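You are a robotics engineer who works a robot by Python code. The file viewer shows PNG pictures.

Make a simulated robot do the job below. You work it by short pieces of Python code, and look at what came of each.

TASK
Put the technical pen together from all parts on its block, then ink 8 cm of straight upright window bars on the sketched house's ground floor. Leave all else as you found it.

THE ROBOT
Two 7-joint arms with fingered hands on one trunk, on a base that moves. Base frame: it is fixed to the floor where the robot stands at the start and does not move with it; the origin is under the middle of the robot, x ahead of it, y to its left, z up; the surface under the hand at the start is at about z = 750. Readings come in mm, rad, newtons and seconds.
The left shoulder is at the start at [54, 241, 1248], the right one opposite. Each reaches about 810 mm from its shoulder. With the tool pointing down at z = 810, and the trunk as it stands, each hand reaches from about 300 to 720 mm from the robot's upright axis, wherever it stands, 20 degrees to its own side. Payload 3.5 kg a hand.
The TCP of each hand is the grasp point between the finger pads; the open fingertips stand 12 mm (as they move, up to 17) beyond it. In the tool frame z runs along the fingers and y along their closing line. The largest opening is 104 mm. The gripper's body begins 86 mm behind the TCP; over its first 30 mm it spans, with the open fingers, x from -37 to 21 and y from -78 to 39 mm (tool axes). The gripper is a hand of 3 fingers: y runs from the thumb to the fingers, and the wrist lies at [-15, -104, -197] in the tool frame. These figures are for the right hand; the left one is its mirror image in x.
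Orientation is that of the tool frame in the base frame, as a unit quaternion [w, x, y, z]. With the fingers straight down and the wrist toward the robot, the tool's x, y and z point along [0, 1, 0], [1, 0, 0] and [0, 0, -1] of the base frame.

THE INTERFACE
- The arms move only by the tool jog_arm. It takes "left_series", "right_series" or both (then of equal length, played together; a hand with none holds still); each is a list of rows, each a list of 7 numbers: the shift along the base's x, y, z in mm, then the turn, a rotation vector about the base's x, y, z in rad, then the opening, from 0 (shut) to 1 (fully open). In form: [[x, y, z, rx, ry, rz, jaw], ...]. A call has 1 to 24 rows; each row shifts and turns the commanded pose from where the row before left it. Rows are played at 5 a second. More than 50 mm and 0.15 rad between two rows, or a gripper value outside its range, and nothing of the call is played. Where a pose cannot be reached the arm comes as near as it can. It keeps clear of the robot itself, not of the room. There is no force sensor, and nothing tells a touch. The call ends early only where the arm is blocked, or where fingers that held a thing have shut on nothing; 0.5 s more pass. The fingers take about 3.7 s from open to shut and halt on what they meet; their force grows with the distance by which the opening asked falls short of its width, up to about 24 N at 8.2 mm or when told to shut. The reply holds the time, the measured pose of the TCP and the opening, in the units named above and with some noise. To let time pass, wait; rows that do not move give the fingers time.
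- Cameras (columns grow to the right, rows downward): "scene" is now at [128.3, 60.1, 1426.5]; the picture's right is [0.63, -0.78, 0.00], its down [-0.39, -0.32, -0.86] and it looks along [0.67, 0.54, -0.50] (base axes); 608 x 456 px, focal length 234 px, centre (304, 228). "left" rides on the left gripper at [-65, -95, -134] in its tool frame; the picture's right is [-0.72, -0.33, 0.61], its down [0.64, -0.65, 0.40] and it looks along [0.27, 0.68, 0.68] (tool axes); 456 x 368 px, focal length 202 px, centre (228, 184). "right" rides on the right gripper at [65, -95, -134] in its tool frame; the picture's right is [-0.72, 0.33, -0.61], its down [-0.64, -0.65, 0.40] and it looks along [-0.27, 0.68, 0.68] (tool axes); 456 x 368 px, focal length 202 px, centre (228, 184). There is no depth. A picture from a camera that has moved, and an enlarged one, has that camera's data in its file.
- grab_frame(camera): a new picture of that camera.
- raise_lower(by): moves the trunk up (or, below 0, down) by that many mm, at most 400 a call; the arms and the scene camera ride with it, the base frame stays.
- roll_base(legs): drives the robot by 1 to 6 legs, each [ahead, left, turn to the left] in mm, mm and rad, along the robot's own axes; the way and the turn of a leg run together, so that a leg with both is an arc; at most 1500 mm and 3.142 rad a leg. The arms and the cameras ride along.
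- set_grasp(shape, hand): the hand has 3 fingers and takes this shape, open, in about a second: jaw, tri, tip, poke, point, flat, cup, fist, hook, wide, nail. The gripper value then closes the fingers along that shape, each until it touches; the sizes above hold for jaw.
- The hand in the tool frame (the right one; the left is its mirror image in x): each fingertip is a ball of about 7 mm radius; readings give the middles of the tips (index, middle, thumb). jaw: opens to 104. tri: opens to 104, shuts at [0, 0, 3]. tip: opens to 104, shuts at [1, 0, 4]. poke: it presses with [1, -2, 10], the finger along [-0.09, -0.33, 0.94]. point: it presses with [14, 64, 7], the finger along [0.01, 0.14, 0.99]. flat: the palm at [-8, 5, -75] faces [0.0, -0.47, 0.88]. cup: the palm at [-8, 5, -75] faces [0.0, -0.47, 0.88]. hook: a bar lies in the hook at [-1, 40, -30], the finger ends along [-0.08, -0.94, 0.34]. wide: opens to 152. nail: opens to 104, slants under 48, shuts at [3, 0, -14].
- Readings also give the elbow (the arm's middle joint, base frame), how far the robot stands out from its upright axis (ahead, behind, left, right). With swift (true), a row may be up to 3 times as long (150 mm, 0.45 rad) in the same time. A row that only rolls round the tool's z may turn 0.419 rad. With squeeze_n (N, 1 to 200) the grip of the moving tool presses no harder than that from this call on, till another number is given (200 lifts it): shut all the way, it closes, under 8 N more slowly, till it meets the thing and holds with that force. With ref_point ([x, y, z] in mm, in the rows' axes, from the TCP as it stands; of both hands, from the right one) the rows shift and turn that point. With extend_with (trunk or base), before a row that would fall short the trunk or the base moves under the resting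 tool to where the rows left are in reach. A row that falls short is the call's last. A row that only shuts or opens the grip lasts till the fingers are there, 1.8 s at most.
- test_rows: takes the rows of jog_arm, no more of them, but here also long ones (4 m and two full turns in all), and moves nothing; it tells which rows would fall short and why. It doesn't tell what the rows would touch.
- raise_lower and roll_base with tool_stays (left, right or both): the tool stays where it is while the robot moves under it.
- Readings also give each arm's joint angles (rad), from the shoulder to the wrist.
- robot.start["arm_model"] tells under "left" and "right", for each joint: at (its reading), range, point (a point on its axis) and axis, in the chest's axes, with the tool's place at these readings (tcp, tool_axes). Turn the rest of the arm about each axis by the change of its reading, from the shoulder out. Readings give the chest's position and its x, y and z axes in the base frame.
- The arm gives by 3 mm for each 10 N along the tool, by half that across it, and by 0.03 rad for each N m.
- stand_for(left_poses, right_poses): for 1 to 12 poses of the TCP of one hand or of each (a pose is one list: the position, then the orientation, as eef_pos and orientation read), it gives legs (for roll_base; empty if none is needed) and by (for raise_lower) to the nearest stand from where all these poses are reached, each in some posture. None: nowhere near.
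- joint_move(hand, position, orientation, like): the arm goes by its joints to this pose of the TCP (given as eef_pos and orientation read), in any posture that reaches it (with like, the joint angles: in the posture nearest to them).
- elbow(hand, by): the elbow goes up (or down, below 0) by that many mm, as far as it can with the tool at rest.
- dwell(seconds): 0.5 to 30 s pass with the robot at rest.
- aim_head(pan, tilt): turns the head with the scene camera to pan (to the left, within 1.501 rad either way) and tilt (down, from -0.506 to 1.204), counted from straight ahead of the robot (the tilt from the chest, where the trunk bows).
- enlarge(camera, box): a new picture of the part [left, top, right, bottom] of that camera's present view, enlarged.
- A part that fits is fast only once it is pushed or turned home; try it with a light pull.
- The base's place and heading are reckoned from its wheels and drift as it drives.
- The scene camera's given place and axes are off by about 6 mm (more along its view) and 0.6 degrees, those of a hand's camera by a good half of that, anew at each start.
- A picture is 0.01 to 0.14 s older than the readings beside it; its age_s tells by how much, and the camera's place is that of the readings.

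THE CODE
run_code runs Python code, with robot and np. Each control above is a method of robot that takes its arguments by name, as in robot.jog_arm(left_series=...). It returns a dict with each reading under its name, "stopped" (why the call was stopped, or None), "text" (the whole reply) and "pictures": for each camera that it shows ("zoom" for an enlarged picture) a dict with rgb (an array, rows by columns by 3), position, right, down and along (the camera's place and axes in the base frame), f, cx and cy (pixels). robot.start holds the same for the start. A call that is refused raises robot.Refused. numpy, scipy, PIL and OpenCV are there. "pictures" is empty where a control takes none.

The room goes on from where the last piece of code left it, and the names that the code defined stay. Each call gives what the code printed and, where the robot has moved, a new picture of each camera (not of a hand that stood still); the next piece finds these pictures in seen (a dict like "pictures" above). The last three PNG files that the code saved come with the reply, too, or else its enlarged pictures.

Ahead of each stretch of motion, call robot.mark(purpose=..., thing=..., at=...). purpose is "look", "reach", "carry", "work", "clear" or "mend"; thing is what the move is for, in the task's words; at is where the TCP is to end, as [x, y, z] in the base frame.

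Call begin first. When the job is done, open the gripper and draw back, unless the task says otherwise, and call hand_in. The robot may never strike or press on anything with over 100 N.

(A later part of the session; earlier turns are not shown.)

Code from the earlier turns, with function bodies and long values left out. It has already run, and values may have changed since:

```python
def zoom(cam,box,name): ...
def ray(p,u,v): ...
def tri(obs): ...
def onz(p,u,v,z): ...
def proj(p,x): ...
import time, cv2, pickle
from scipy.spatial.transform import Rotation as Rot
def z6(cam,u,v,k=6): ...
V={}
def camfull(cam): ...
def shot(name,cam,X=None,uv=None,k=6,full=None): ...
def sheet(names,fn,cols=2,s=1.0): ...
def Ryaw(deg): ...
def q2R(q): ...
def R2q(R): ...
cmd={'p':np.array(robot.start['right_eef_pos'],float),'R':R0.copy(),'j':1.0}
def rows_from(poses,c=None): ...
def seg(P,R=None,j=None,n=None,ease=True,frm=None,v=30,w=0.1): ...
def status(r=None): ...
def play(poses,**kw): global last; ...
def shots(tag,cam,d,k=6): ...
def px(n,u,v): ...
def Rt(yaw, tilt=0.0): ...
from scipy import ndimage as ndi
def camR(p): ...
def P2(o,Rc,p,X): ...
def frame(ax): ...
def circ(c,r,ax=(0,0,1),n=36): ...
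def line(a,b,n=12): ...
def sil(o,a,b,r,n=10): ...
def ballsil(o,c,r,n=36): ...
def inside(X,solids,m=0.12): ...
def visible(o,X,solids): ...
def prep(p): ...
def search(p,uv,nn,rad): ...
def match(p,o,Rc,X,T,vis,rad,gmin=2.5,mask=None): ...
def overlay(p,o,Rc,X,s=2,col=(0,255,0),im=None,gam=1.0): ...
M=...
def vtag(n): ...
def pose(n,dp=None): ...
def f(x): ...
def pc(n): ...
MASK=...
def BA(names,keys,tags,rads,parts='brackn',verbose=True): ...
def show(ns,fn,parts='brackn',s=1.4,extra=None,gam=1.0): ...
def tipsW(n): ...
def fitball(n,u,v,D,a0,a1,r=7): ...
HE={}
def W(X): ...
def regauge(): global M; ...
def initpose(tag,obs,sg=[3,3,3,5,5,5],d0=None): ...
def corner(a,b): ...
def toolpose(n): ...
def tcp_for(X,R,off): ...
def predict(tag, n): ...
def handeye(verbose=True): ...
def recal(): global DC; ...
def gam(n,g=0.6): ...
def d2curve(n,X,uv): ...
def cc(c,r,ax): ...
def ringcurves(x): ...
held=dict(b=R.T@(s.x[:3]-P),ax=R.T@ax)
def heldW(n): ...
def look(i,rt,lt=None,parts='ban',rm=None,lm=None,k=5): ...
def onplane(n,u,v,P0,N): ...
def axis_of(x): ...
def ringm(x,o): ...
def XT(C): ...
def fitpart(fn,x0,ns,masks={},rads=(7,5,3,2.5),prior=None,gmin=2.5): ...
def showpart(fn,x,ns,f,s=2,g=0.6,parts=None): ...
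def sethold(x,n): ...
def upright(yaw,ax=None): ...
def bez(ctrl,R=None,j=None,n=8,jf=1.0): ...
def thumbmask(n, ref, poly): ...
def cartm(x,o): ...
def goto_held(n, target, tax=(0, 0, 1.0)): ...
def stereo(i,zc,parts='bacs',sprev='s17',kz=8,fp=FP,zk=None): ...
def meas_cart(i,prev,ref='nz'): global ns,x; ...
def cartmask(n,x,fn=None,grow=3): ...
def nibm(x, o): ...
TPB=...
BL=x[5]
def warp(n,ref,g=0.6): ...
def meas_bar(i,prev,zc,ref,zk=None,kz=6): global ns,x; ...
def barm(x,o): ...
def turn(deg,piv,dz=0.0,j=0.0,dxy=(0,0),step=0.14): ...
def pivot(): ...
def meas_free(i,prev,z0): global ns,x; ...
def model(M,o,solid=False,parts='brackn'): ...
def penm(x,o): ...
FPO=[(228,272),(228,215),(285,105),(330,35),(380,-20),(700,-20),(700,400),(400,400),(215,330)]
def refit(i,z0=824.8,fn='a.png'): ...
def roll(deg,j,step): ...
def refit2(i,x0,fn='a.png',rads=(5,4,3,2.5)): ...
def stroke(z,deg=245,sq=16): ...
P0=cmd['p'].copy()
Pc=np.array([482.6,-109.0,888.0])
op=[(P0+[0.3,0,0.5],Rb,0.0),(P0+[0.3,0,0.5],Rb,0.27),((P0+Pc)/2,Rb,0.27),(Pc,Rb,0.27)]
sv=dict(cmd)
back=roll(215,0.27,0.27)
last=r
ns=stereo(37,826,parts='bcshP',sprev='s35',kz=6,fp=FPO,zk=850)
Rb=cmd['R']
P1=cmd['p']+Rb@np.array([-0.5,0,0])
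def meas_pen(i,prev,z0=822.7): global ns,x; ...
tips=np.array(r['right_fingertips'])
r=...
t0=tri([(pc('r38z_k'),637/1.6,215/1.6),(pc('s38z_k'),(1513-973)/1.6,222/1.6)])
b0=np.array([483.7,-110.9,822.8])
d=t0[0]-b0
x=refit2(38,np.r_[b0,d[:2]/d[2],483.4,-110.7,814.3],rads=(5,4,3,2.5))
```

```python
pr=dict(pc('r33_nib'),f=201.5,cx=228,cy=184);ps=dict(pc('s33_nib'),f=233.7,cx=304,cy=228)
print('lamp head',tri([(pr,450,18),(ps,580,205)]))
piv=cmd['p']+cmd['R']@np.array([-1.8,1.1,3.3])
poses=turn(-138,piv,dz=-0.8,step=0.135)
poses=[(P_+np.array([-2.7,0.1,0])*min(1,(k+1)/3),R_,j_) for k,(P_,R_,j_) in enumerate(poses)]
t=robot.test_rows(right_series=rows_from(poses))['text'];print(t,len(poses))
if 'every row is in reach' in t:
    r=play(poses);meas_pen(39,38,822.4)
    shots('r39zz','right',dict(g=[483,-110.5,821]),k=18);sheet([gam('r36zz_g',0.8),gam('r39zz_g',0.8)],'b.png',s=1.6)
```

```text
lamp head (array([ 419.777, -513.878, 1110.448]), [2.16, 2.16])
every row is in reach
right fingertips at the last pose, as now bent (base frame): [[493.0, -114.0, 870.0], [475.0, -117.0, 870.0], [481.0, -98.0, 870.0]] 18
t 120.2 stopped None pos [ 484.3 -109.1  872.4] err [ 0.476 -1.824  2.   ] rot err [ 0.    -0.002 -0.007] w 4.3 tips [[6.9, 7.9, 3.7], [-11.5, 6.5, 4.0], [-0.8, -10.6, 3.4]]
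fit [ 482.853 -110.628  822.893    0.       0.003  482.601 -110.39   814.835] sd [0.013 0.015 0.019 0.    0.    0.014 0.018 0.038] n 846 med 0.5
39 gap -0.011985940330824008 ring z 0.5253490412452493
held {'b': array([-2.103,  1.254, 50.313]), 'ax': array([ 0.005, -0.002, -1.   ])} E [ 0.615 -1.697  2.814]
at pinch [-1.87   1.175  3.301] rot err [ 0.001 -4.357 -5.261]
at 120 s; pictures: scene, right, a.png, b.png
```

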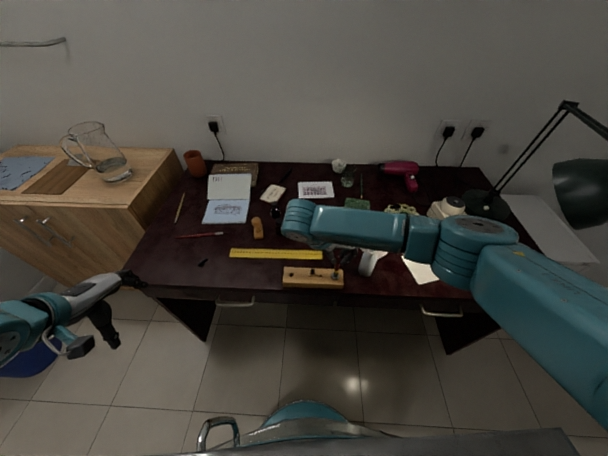

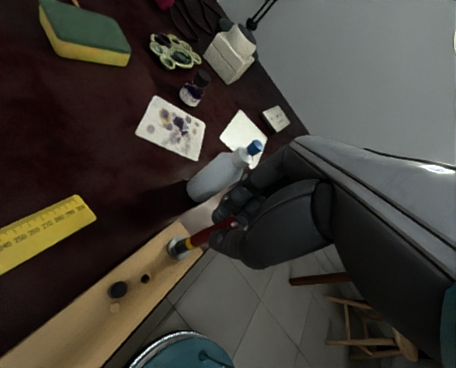

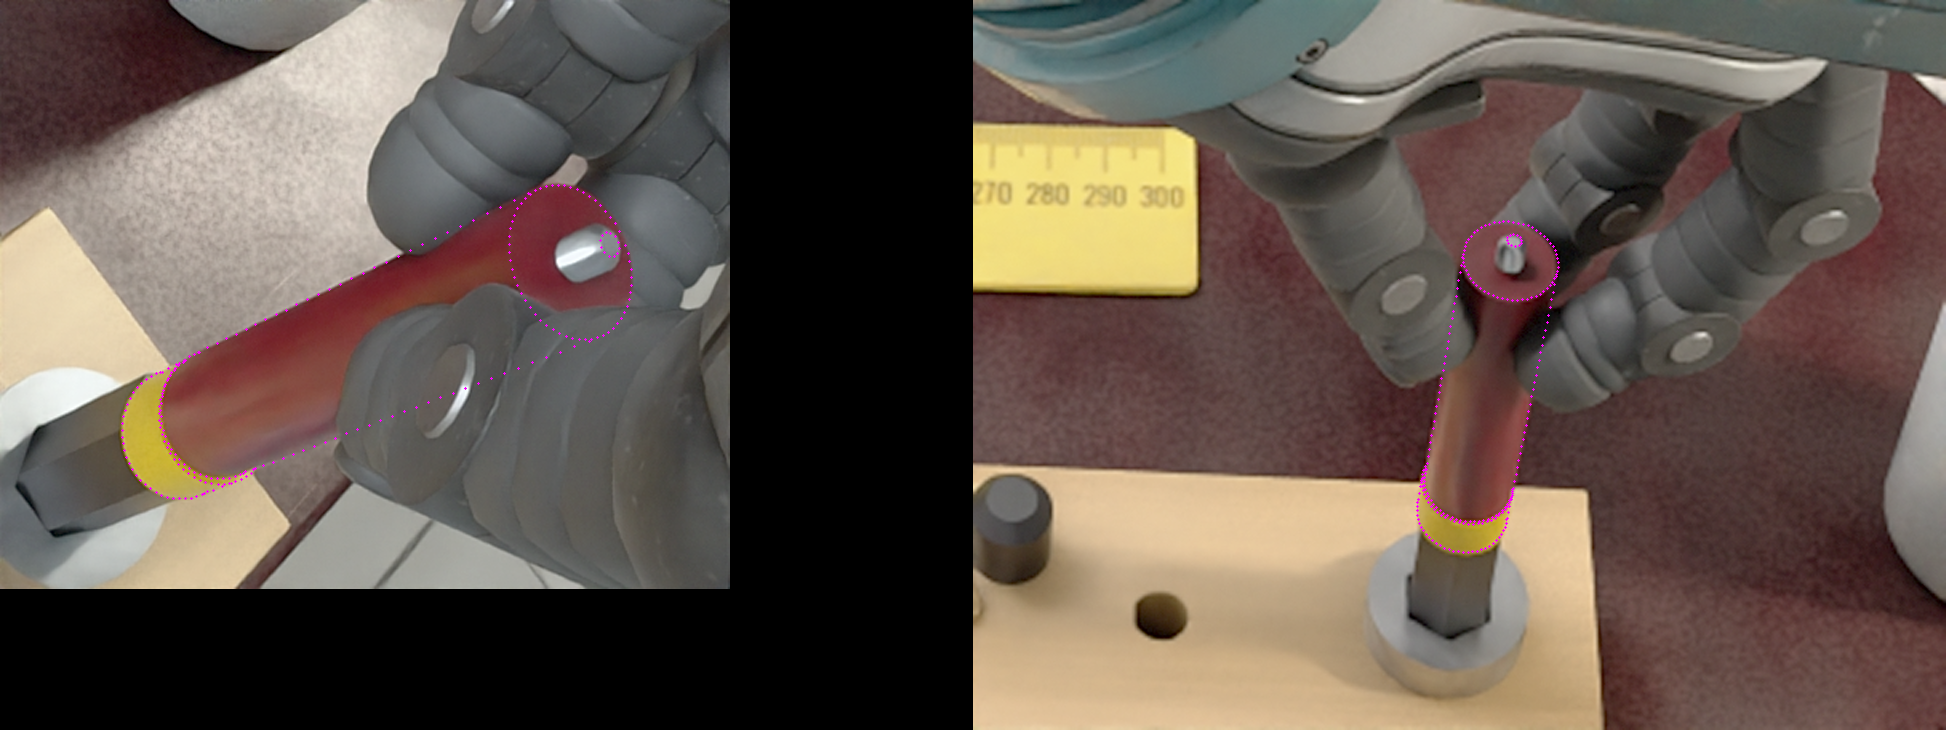

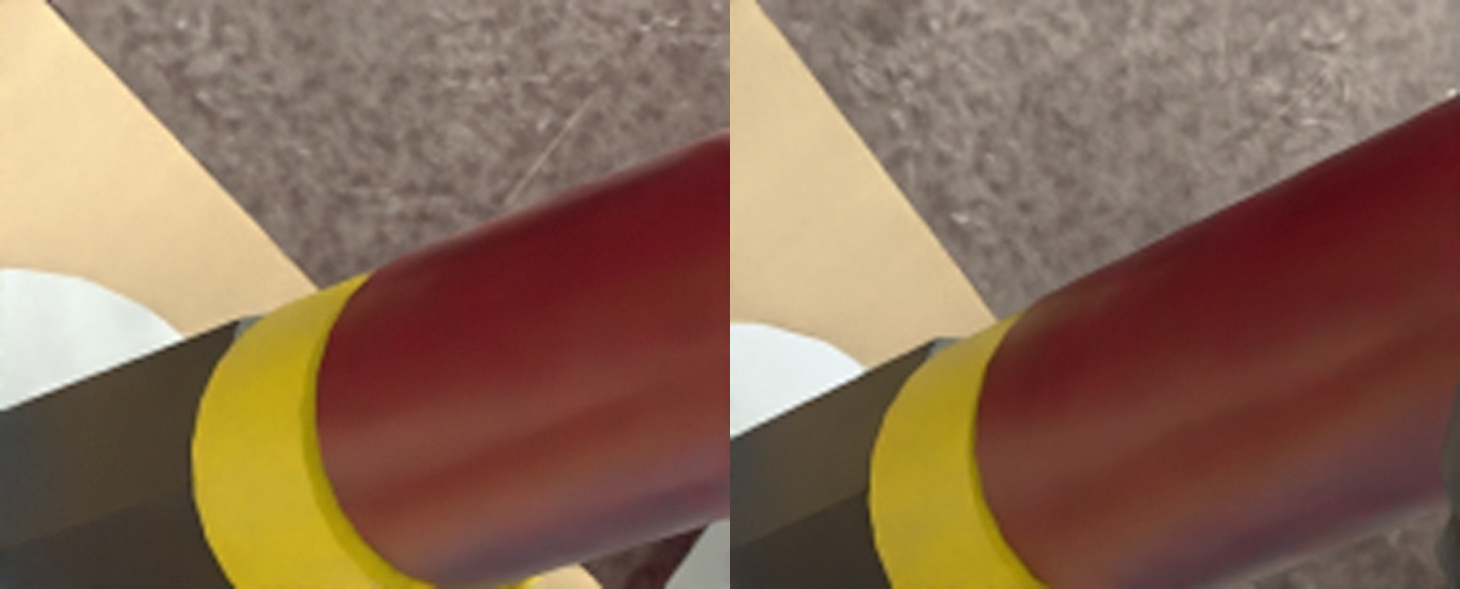

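```python
def facets(n,c,r,ax,ref,mask=None,N=360,ks=(8,10,12,14,16,18,20,24,28,32)):
    o,Rc=pose(n);ax=np.array(ax);u=ref-ax*(ref@ax);u/=np.linalg.norm(u);w=np.cross(ax,u);t=np.arange(N)*2*np.pi/N
    rad=np.outer(np.cos(t),u)+np.outer(np.sin(t),w);X=c+r*rad;p=V[n]
    uv=P2(o,Rc,p,X);tt=P2(o,Rc,p,X+0.01*np.cross(ax,rad))-uv;tt/=np.linalg.norm(tt,axis=1)[:,None];nn=np.c_[tt[:,1],-tt[:,0]]
    k=((P2(o,Rc,p,X+0.1*rad)-uv)*nn).sum(1)/0.1
    I=ndi.gaussian_filter(p['rgb'].astype(float),(0.6,0.6,0));s=np.arange(-3,3.01,0.25);Q=uv[:,None]+nn[:,None]*s[None,:,None]-0.5
    val=np.stack([ndi.map_coordinates(I[...,ch],[Q[...,1],Q[...,0]],order=1) for ch in range(3)],-1)
    d=val[:,-2:].mean(1)-val[:,:2].mean(1);con=np.linalg.norm(d,axis=1);g=np.maximum((np.diff(val,axis=1)*d[:,None]).sum(-1),0)**2
    pos=(g*(s[1:]+s[:-1])/2).sum(1)/(g.sum(1)+1e-9)/k
    ok=con>8
    if mask is not None:
        Mk=np.zeros(p['rgb'].shape[:2],np.uint8);cv2.fillPoly(Mk,[np.array(mask,np.int32)],1);Mk=cv2.dilate(Mk,np.ones((9,9),np.uint8));ok&=Mk[uv[:,1].astype(int),uv[:,0].astype(int)]==0
    out=[]
    for kk in ks:
        A=np.c_[np.ones(N),np.cos(t),np.sin(t),np.cos(2*t),np.sin(2*t),np.cos(3*t),np.sin(3*t),np.cos(kk*t),np.sin(kk*t)][ok];y=pos[ok];wt=np.minimum(con[ok],30)
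        for _ in range(4):
            cf=np.linalg.lstsq(A*wt[:,None],y*wt,rcond=None)[0];wt=np.minimum(con[ok],30)/np.sqrt(1+((A@cf-y)/0.04)**2)
        out.append((kk,round(float(np.hypot(*cf[-2:])),3),round(float(np.degrees(np.arctan2(cf[-1],cf[-2]))/kk),1)))
    return out,ok.sum()
XS={38:[484.062,-110.9,822.669,0.032,0],39:[482.853,-110.628,822.893,0,0.003],37:[482.885,-110.964,823.015,0.006,0.009],36:[480.544,-111.333,823.145,-0.058,-0.015],35:[483.255,-110.279,823.607,0.015,0.014],34:[482.928,-110.671,823.782,0.006,0.004],33:[482.495,-110.972,824.265,-0.006,-0.004],32:[482.696,-110.949,825.28,-0.002,0.001]}
for i in sorted(XS):
    xx=np.array(XS[i]);a=axis_of(xx);n='r%dz_k'%i;P,R=toolpose(n)
    f_,m_=facets(n,xx[:3]+BL*a,M['ar'],a,R[:,1],thumbmask(n,'r27_bar',TPB))
    print(i,round(np.degrees(np.arctan2(R[1,1],R[0,1])),1),m_,sorted(f_,key=lambda q:-q[1])[:3])
```

```text
32 115.0 286 [(24, 0.015, -3.5), (10, 0.011, 5.1), (20, 0.01, 4.6)]
33 -85.0 239 [(14, 0.014, -10.6), (8, 0.01, -7.1), (12, 0.009, 12.1)]
34 160.0 225 [(24, 0.015, -7.2), (10, 0.013, 3.6), (8, 0.008, -19.6)]
35 -85.3 252 [(24, 0.016, 5.2), (10, 0.011, 6.0), (18, 0.008, -0.4)]
36 -85.0 200 [(8, 0.021, 6.0), (24, 0.02, 5.7), (14, 0.018, -10.6)]
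37 130.0 276 [(8, 0.025, -19.7), (24, 0.018, 3.1), (16, 0.01, -1.3)]
38 60.1 255 [(20, 0.022, 3.3), (24, 0.018, -6.4), (8, 0.016, 20.9)]
39 -78.3 229 [(8, 0.029, 12.7), (14, 0.028, 2.4), (12, 0.019, 4.1)]
at 120 s; pictures: none, as the robot has not moved
```

```python
xx=np.array(XS[39]);top=xx[:3]+BL*axis_of(xx)
shots('r39z','right',dict(t1=top,t2=top+[2,3,-4],t3=top+[-3,-2,-8]),k=6)
for i in (37,38,39):
    xx=np.array(XS[i]);a=axis_of(xx)
    for n in [k for k in V if vtag(k)=='r%d'%i]:
        P,R=toolpose(n);uv=P2(*pose(n),V[n],xx[:3]+BL*a)[0]
        if not(55<uv[0]<400 and 60<uv[1]<305): continue
        print(n,facets(n,xx[:3]+BL*a,M['ar'],a,R[:,1],thumbmask(n,'r27_bar',TPB),ks=(22,24,26)))
def crop(n,X,w=70,s=6):
    uv=P2(*pose(n),V[n],X)[0].astype(int);return cv2.resize(gam(n,0.8)[max(0,uv[1]-w):uv[1]+w,max(0,uv[0]-w):uv[0]+w],None,fx=s,fy=s,interpolation=cv2.INTER_CUBIC)
sheet([crop('r%dz_k'%i,np.array(XS[i][:3])+(BL+2)*axis_of(np.array(XS[i])),55) for i in (38,39)],'a.png')
```

```text
r37_bar ([(22, 0.005, 1.7), (24, 0.007, 4.1), (26, 0.008, 2.7)], np.int64(273))
r37z_k ([(22, 0.006, 8.1), (24, 0.018, 3.1), (26, 0.007, -1.4)], np.int64(276))
r38z_k ([(22, 0.013, 1.1), (24, 0.018, -6.4), (26, 0.007, -5.9)], np.int64(255))
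r39z_k ([(22, 0.011, 6.5), (24, 0.019, -5.7), (26, 0.013, -5.5)], np.int64(229))
r39z_t1 ([(22, 0.009, -8.1), (24, 0.016, -5.1), (26, 0.006, -5.7)], np.int64(235))
r39z_t2 ([(22, 0.007, 6.4), (24, 0.01, -3.3), (26, 0.013, -0.3)], np.int64(236))
r39z_t3 ([(22, 0.012, 7.0), (24, 0.01, -6.0), (26, 0.005, 0.3)], np.int64(241))
at 120 s; pictures: a.png
```

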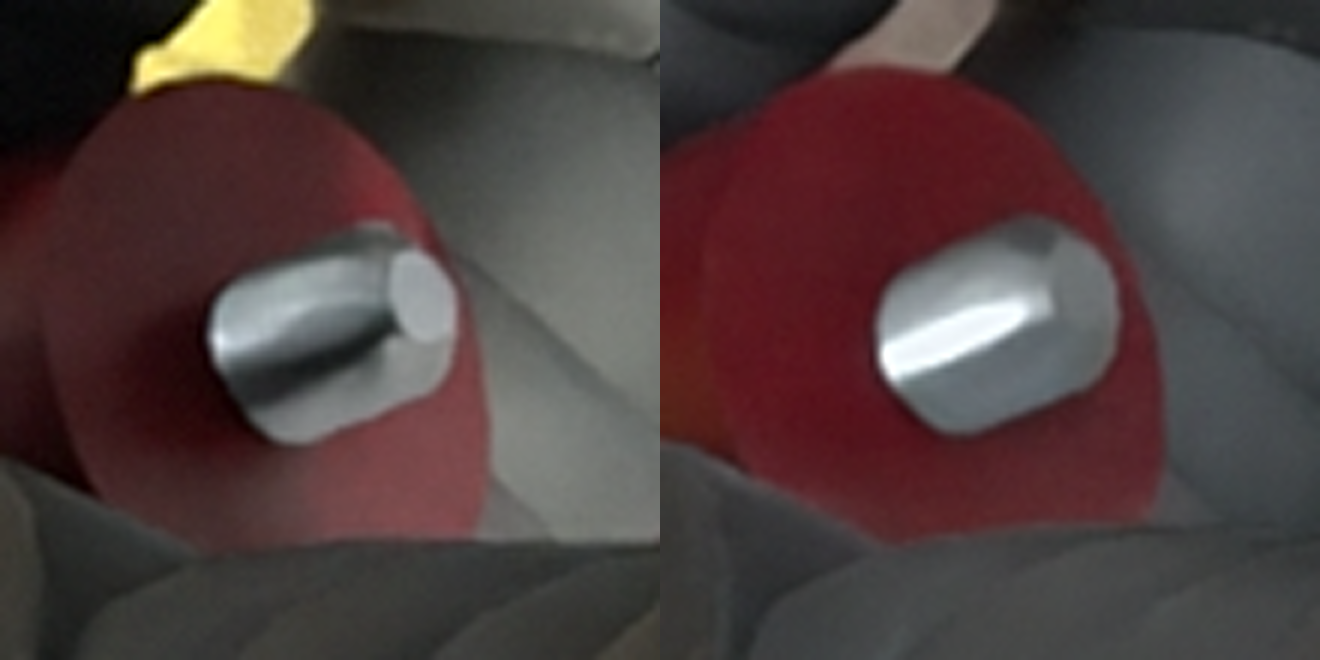

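```python
Rb=cmd['R'];P0=cmd['p'].copy();Pc=np.array([482.4,-109.0,871.0])
op=[(P0,Rb,0.27),(Pc,Rb,0.27)]
sv=dict(cmd);cmd['p']=Pc;back=roll(208,0.27,0.27);cmd.update(sv)
r=play(op+back)
Rb=cmd['R'];P1=Pc-Rb@np.array([-1.5,0.9,0])
r=play([(P1,Rb,0.22),(P1,Rb,0.0),(P1+[0,0,-0.8],Rb,0.0)],squeeze_n=16)
meas_pen(40,39,822.4);XS[40]=x[:5].copy()
```

```text
t 125.8 stopped None pos [ 482.9 -109.2  873.7] err [ 0.5 -0.2  2.7] rot err [-0.     0.006 -0.   ] w 27.8 tips [[6.0, 21.1, 4.4], [-10.8, 21.0, 4.0], [0.3, -21.3, 3.3]]
t 127.9 stopped None pos [ 481.8 -111.1  872.2] err [-0.029 -0.446  2.   ] rot err [-0.001  0.008 -0.   ] w 2.7 tips [[6.0, 6.4, 4.7], [-11.8, 8.6, 4.1], [1.4, -10.7, 2.7]]
fit [ 483.27  -110.277  822.536    0.008    0.001  482.996 -110.281  814.631] sd [0.014 0.018 0.024 0.    0.    0.012 0.018 0.035] n 748 med 0.51
40 gap -0.1657492389255779 ring z 0.3213289602865643
held {'b': array([-2.752,  0.398, 50.276]), 'ax': array([ 0.002,  0.   , -1.   ])} E [ 0.051 -1.596  2.631]
at pinch [-2.664  0.399  3.3  ] rot err [-2.006  9.201 -0.277]
at 128 s; pictures: scene, right, a.png
```

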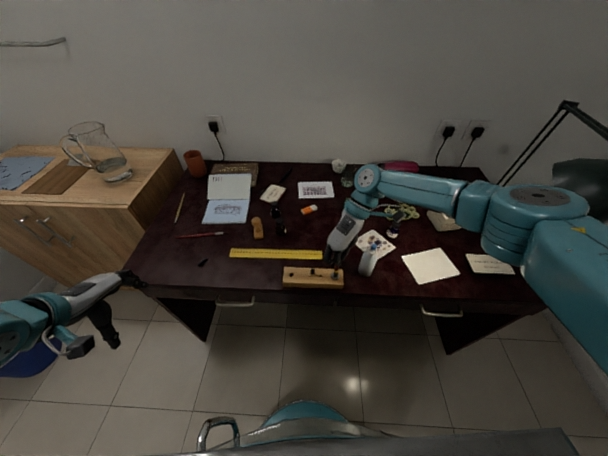

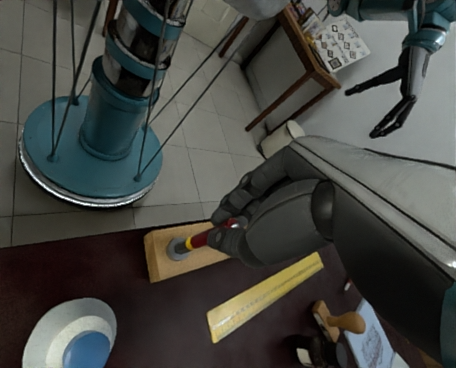

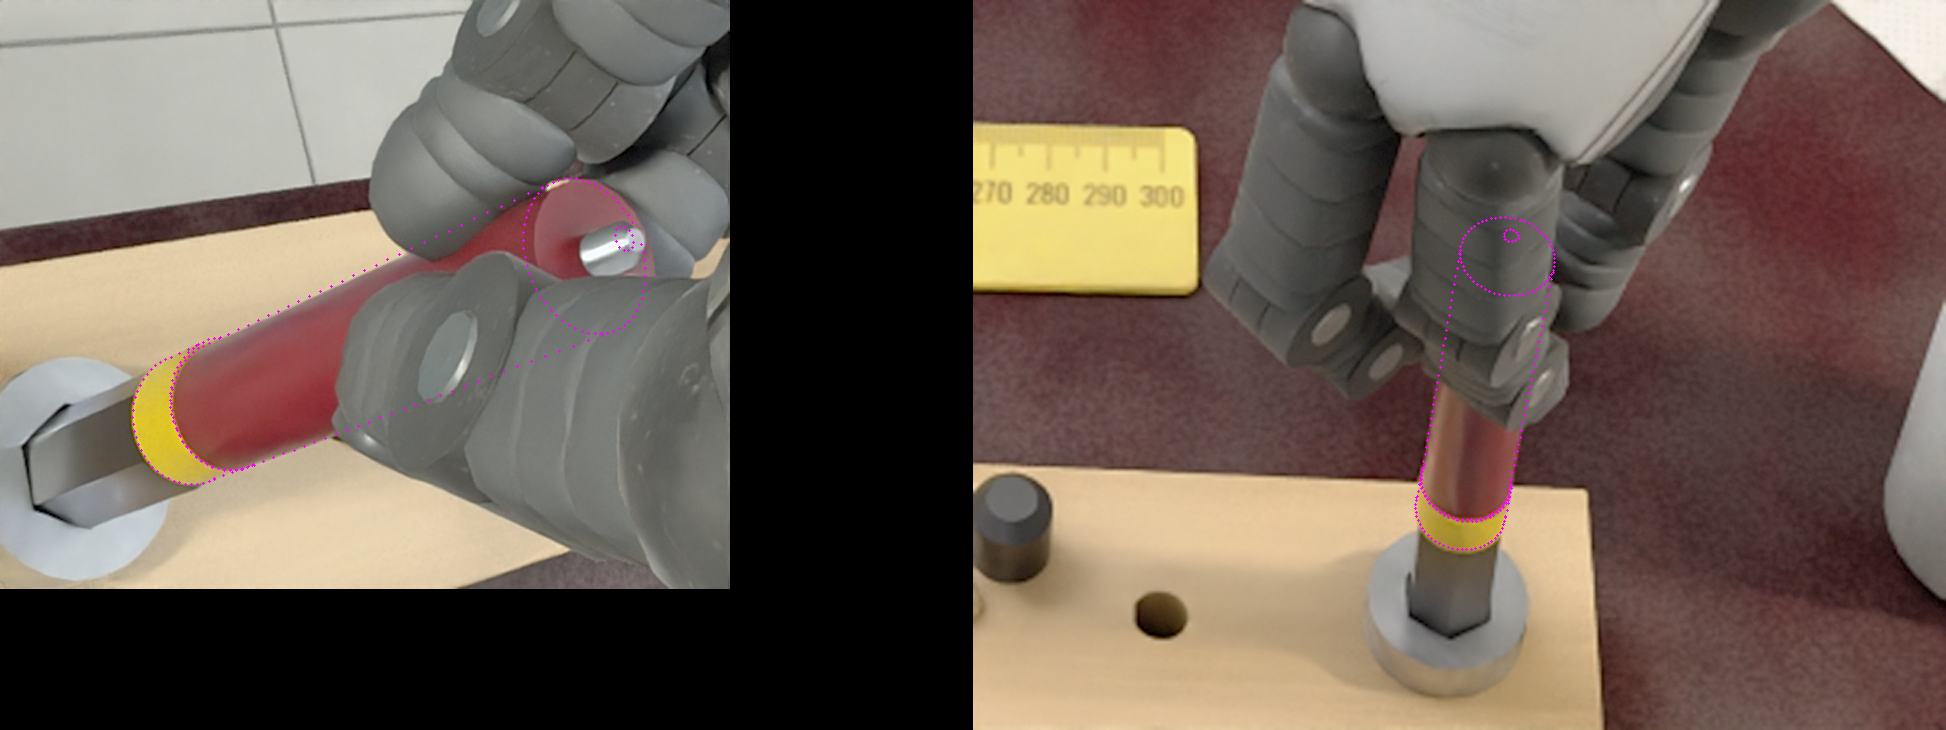

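```python
def topfit(n,u,v,z):
    c=onz(pc(n),u,v,z)-[0,0,5]
    def tm(x,o):
        a=axis_of(x);return [circ(x[:3],M['ar'],a,72),circ(x[:3]+5*a,M['ast'],a,12),circ(x[:3],M['asr'],a,16)],[(x[:3],x[:3]+5*a,M['asr'],M['asr'])]
    return fitpart(tm,np.r_[c,0,0],[n],{n:[thumbmask(n,'r40z_k',TPJ)]},rads=(4,3,2),prior=[1,1,.2,.01,.01],gmin=1)
TPJ=[(205,260),(212,205),(240,172),(285,168),(300,155),(320,156),(345,173),(440,170),(456,100),(700,100),(700,400),(300,400)]
def phase(i,u,v):
    xt=topfit('r%dz_k'%i,u,v,886.3);o=['r%dz_k'%i]+shots('r%dz'%i,'right',dict(t1=xt[:3],t2=xt[:3]+[2,3,-4],t3=xt[:3]+[-3,-2,-8]),k=6);zs=[];z2={}
    for n in o:
        R=toolpose(n)[1];f_=facets(n,xt[:3],M['ar'],axis_of(xt),R[:,1],thumbmask(n,'r40z_k',TPJ),ks=(24,))[0][0];zs.append(f_[1]*np.exp(24j*np.radians(f_[2])));print(f_,facets(n,xt[:3],M['asr'],axis_of(xt),R[:,1],None,ks=(8,10,12))[0])
    print('phase',np.degrees(np.angle(np.mean(zs)))/24,abs(np.mean(zs)))
    return np.mean([cv2.resize(warp(n,o[1],0.8)[124:244,168:288],None,fx=6,fy=6,interpolation=cv2.INTER_CUBIC) for n in o],0).astype(np.uint8)
I40=phase(40,635/1.6,240/1.6)
piv=cmd['p']+cmd['R']@np.array([-3.1,0.5,3.3])
poses=turn(-67.5,piv,dz=0,step=0.12)
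poses=[(P_+np.array([-1.3,-0.7,0])*min(1,(k+1)/2),R_,j_) for k,(P_,R_,j_) in enumerate(poses)]
r=play(poses);meas_pen(41,40,822.3)
```

```text
fit [ 484.048 -109.137  881.325    0.006    0.011] sd [0.022 0.097 0.099 0.005 0.004] n 59 med 0.25
(24, 0.019, -4.9) [(8, 0.02, -3.6), (10, 0.017, 3.1), (12, 0.033, 7.5)]
(24, 0.021, -7.1) [(8, 0.013, 0.8), (10, 0.007, 9.2), (12, 0.015, 8.1)]
(24, 0.015, -5.9) [(8, 0.005, -19.5), (10, 0.009, -1.5), (12, 0.02, 11.5)]
(24, 0.013, -7.0) [(8, 0.02, 0.2), (10, 0.02, -0.7), (12, 0.009, 2.6)]
phase -6.21074891922289 0.015734119604396548
t 130.5 stopped None pos [ 480.1 -109.4  872.6] err [ 0.498 -1.41   2.4  ] rot err [ 0.002  0.001 -0.001] w 4.1 tips [[7.2, 4.7, 2.8], [-11.8, 8.6, 4.1], [0.0, -9.9, 2.4]]
fit [ 483.075 -110.486  823.05     0.008    0.009  482.858 -110.401  815.108] sd [0.022 0.013 0.03  0.    0.    0.033 0.013 0.057] n 822 med 0.47
41 gap -0.12802065900672943 ring z 0.798324942193517
held {'b': array([-3.517,  0.837, 49.806]), 'ax': array([-0.004,  0.017, -1.   ])} E [-0.214 -1.842  2.647]
at pinch [-3.724  1.643  3.307] rot err [ 4.392 -3.583  2.288]
at 130 s; pictures: scene, right, a.png
```

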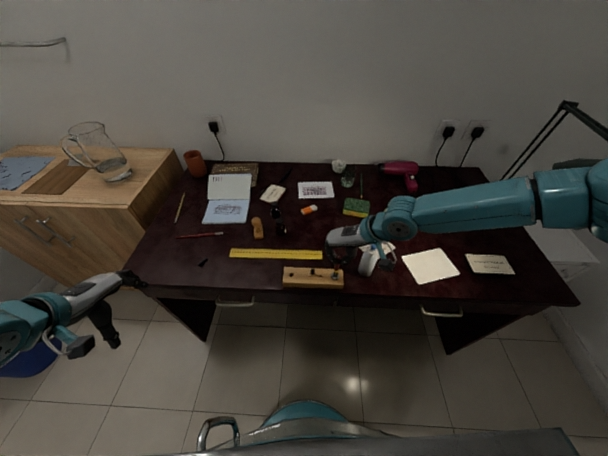

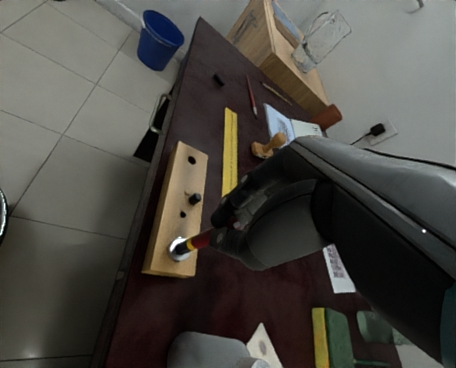

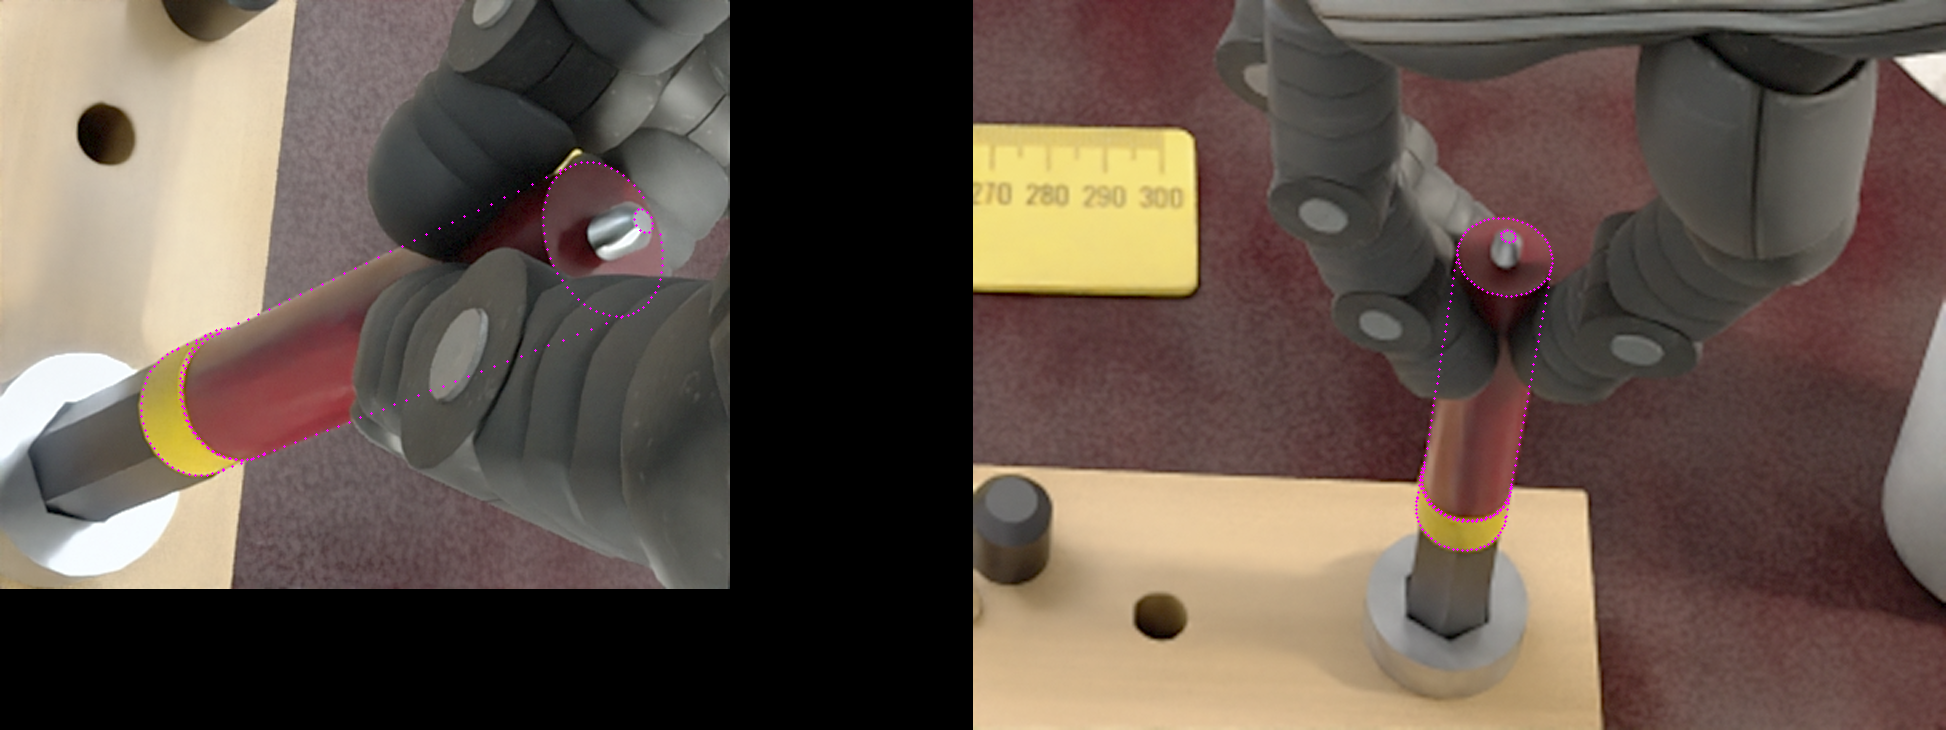

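```python
XS[41]=x[:5].copy()
I41=phase(41,643/1.6,221/1.6);sheet([I40,I41],'a.png')
shots('r41zz','right',dict(g=[483,-110.5,815]),k=16);shots('s41zz','scene',dict(g=[483,-110.5,810]),k=32);sheet([gam('r41zz_g',0.7),gam('s41zz_g',0.7)],'b.png',s=1.6)
A_,B_=warp('r40z_k','r41z_k'),gam('r41z_k')
sheet([np.stack([A_.mean(2),B_.mean(2),B_.mean(2)],-1).astype(np.uint8)],'c.png',s=2.2,cols=1)
```

```text
fit [ 483.998 -109.659  881.285    0.004    0.005] sd [0.086 0.048 0.096 0.003 0.004] n 64 med 0.23
(24, 0.012, -4.6) [(8, 0.007, 8.2), (10, 0.01, -2.9), (12, 0.016, 8.4)]
(24, 0.006, -2.5) [(8, 0.019, 1.8), (10, 0.02, -7.3), (12, 0.015, 9.0)]
(24, 0.015, -2.1) [(8, 0.016, 10.1), (10, 0.018, -2.7), (12, 0.006, 13.0)]
(24, 0.019, -3.6) [(8, 0.015, -5.0), (10, 0.005, -1.4), (12, 0.018, 13.2)]
phase -3.2700214517644004 0.011982296936548294
at 130 s; pictures: a.png, b.png, c.png
```

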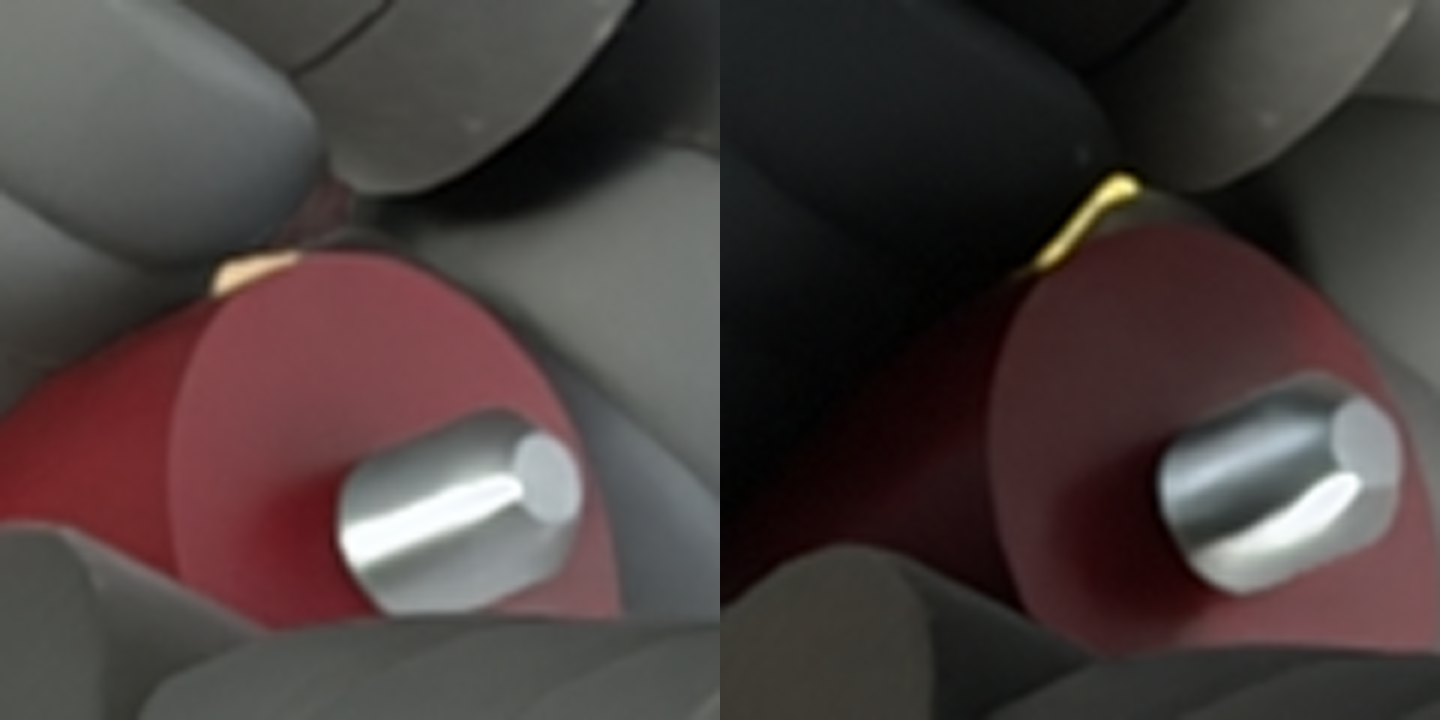

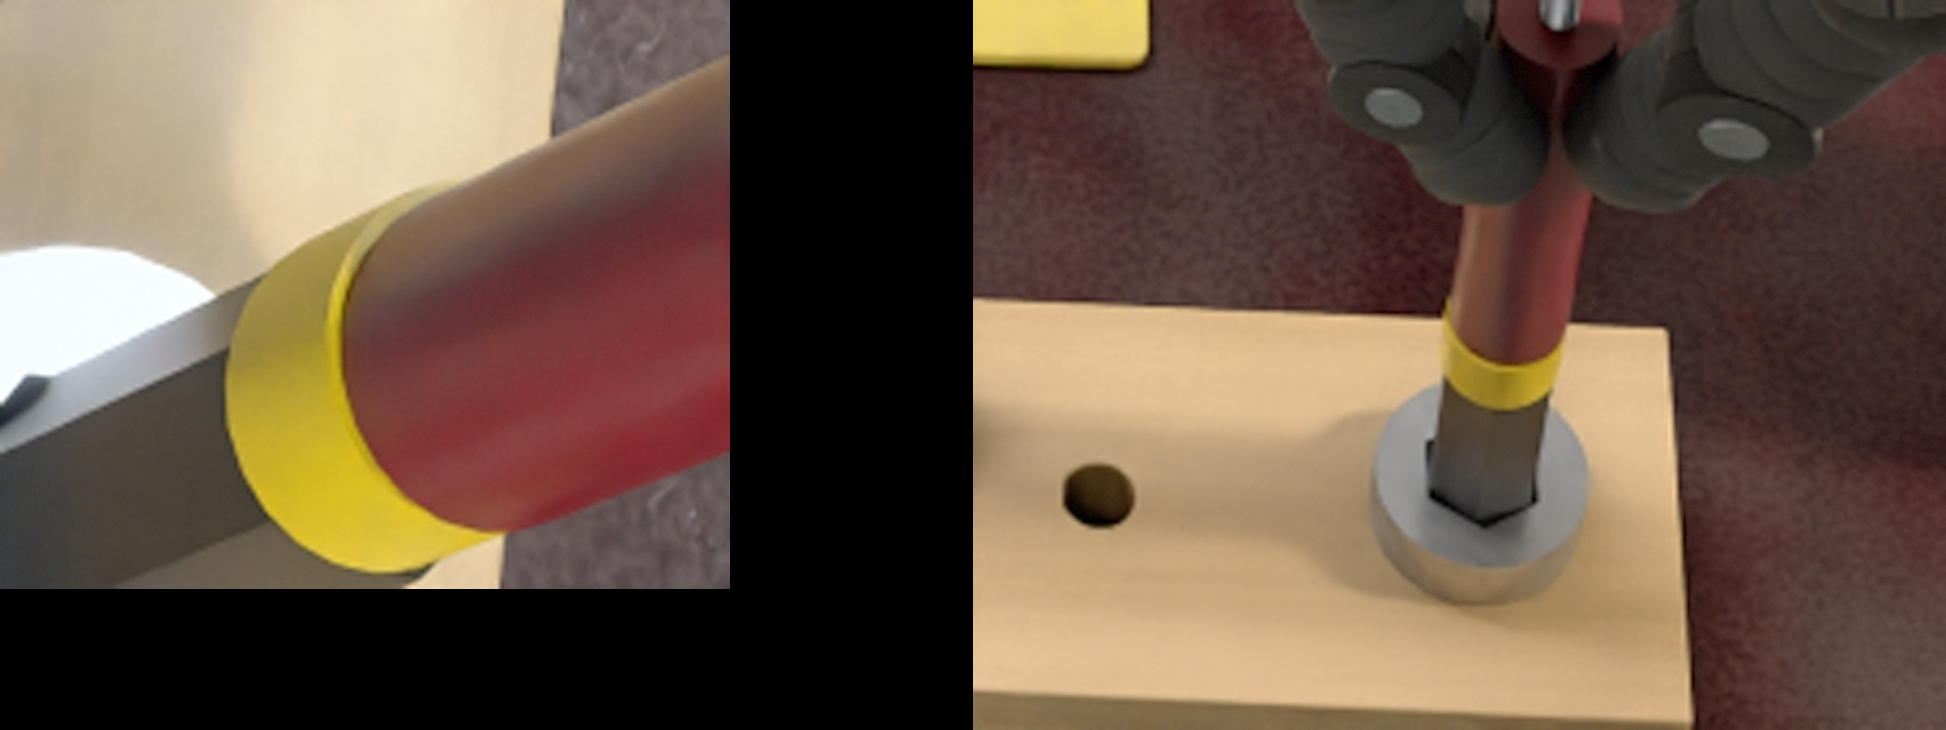

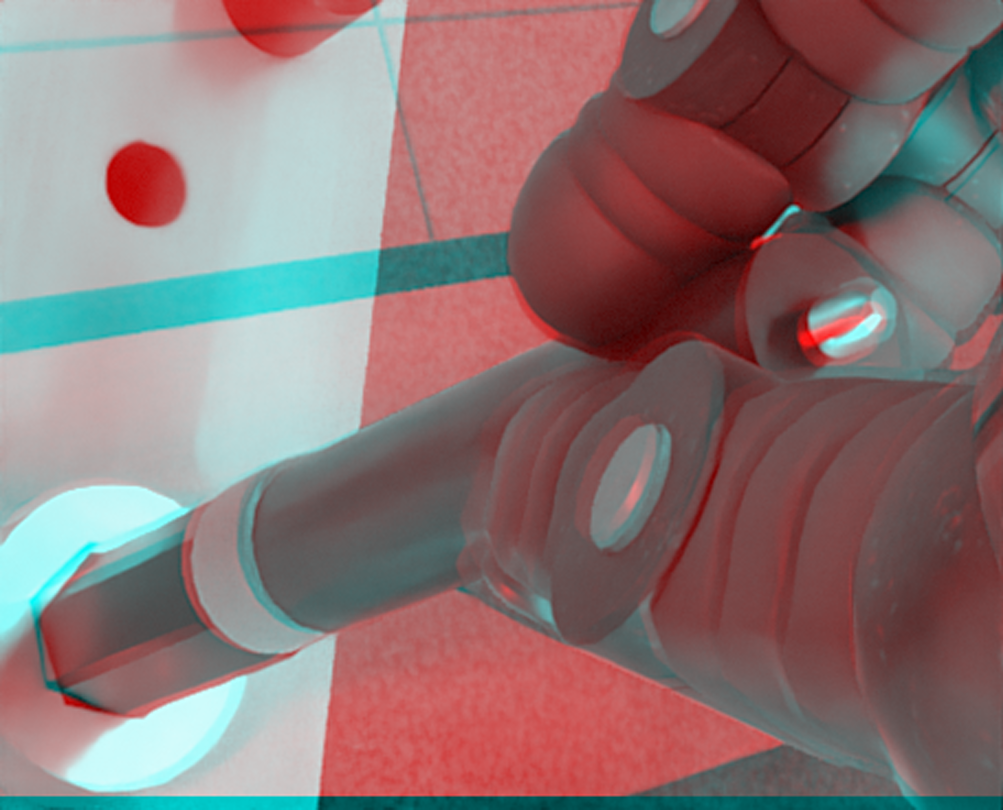

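```python
piv=cmd['p']+cmd['R']@np.array([-3.7,1.4,3.3])
poses=turn(-30,piv,dz=-1.0,dxy=(-0.5,-0.7),step=0.11)
r=play(poses);print(r['right_elbow'])
o=look(42,dict(nib=[483,-111,826],end=[482,-111,790],bar=[494,10,790]))
for n in o: MASK[n]=[thumbmask(n,'r16_mid',FPO)]
BA(o,[],['r42'],[9,6,4,2.5],parts='bcshP',verbose=False)
shots('r42z','right',dict(k=[483,-111,850]),k=6)
P,R=toolpose(o[0]);print('rot err',1e3*Rot.from_matrix(R@cmd['R'].T).as_rotvec(),P-cmd['p'])
A_,B_=warp('r41z_k','r42z_k'),gam('r42z_k')
sheet([A_,B_],'c.png',s=2)
```

```text
t 132.0 stopped None pos [ 480.4 -106.7  873. ] err [0.538 0.088 3.8  ] rot err [0.003 0.001 0.   ] w 4.7 tips [[7.2, 4.7, 2.8], [-11.8, 8.6, 4.1], [0.0, -9.9, 2.4]]
[293.4, -411.9, 1178.4]
rot err [ 4.791 -3.43   3.434] [ 0.373 -2.161  2.91 ]
at 132 s; pictures: scene, right, c.png
```

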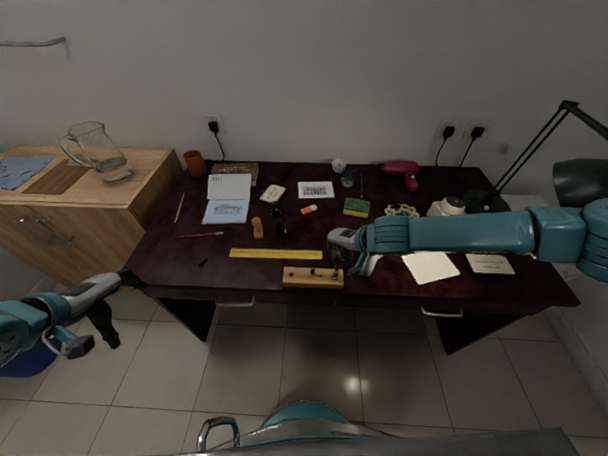

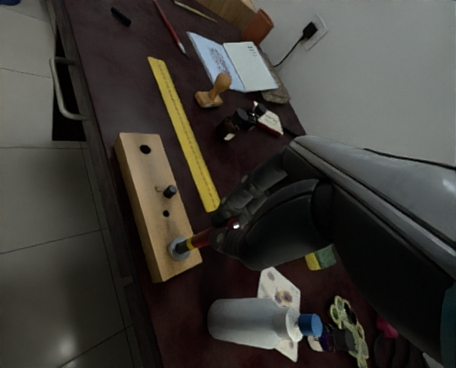

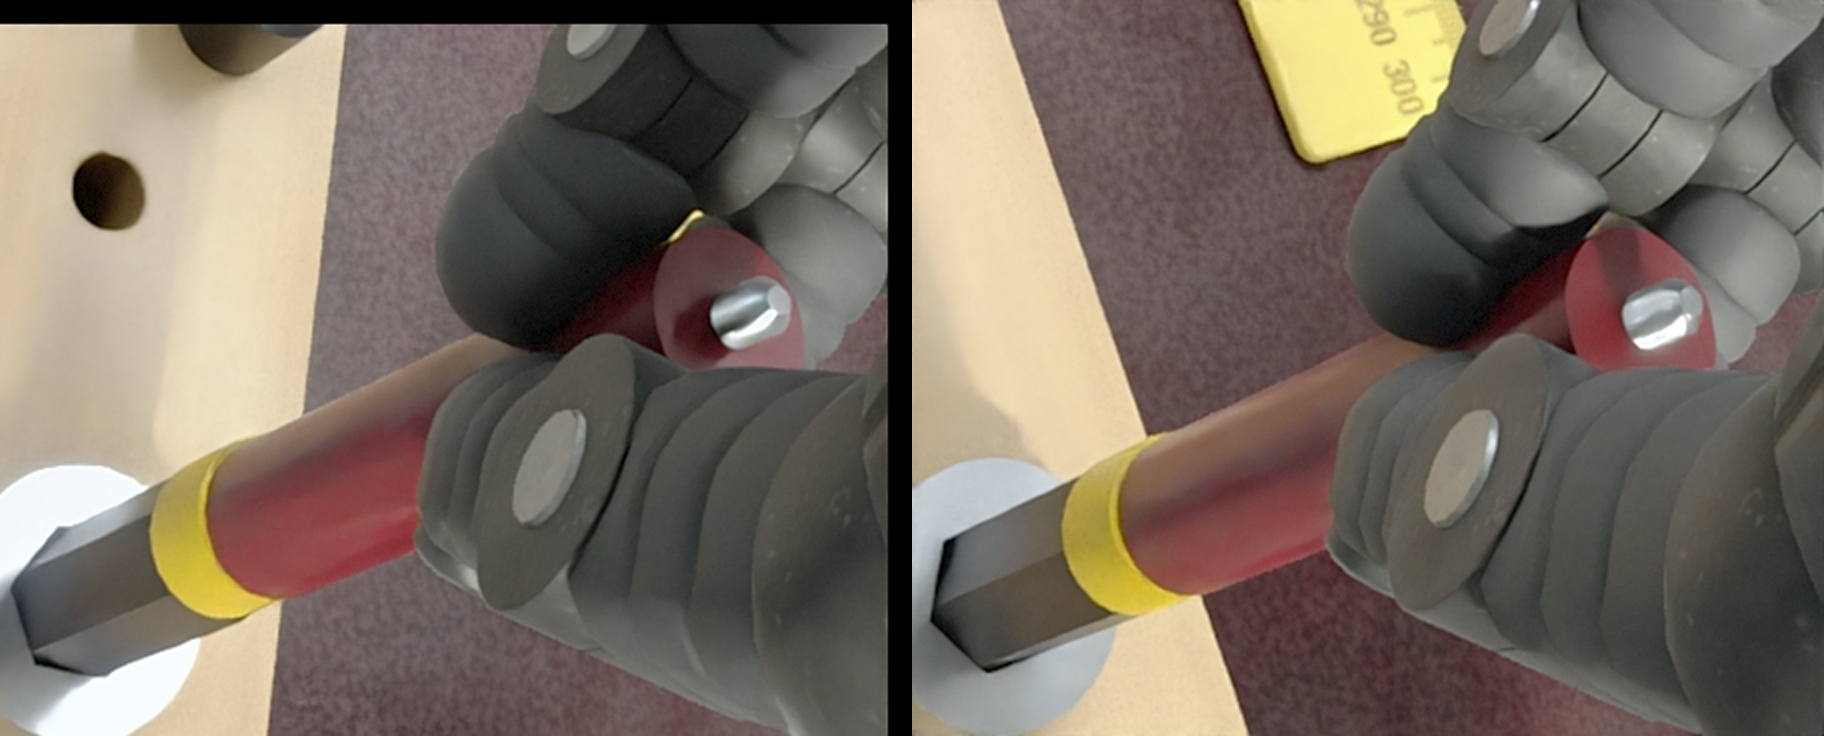

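```python
robot.mark(purpose="clear", thing="red barrel", at=[482,-108,905])
Rb=cmd['R'];P0=cmd['p'].copy()
r=play([(P0+[0,0,1],Rb,0.0),(P0+[0,0,1],Rb,0.27)])
robot.mark(purpose="reach", thing="black end cap", at=[500,-45,792])
E=np.array([0.0,-2.1,0.6]);HE['e']=E.copy()
Rc_=Rt(15,1)
Pg=tcp_for([M['cx'],M['cy'],M['bz']],Rc_,[0.4,0.2,11.5])-E
poses=bez([P0+[1,0,45],P0+[1,0,60],Pg+[-5,-15,130],Pg+[0,0,60]],Rc_,0.4,n=9)
for P_,R_,_ in poses: print(P_.round(1),end=' ')
r=play(poses);print(r['right_elbow'])
r=robot.set_grasp(shape='tip',hand='right');last=r;cmd['j']=1.0
r=play(seg(Pg+[0,0,5],Rc_,0.24,n=10))
o=look(43,dict(cap=[500,-44,790],nib=[483,-111,795],bar=[494,18,785]))
BA(o,[],['r43'],[9,6,4,2.5],parts='bcsh')
P,R=toolpose(o[0]);print('E',P-cmd['p'],'cap base in tool',R.T@(np.array([M['cx'],M['cy'],M['bz']])-P))
show(o,'a.png',parts='bcshG',gam=0.6)
```

```text
t 133.6 stopped None pos [ 480.6 -106.6  873.4] err [0.738 0.188 3.2  ] rot err [0.003 0.001 0.   ] w 30.4 tips [[6.6, 20.4, 2.7], [-11.0, 21.5, 3.5], [-0.1, -22.2, 2.7]]
[ 480.1 -106.7  882.1] [ 480.7 -105.9  895.7] [ 481.8 -102.7  907.3] [483.9 -95.7 914.1] [487.2 -84.5 913.7] [491.2 -70.8 905.2] [495.1 -57.8 889.5] [498.1 -48.1 869.6] [499.8 -42.8 851.2] t 135.9 stopped None pos [499.5 -44.5 853.3] err [-0.262 -1.739  2.105] rot err [ 0.003  0.001 -0.001] w 41.0 tips [[6.6, 28.4, 3.4], [-11.0, 26.6, 4.0], [-1.3, -30.2, 3.0]]
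[321.9, -341.4, 1143.3]
t 139.4 stopped None pos [500.1 -42.5 800. ] err [0.338 0.261 3.805] rot err [ 0.002 -0.004  0.002] w 29.8 tips [[0.6, 20.5, 4.7], [-9.1, -4.4, -46.5], [0.2, -23.8, 1.6]]
9 328 0.3962637255298086
6 326 0.33159197773035093
4 320 0.2766789261348331
2.5 305 0.2625393056152227
E [ 0.598 -1.216  4.358] cap base in tool [-0.368 -0.825 20.239]
at 139 s; pictures: scene, right, a.png
```

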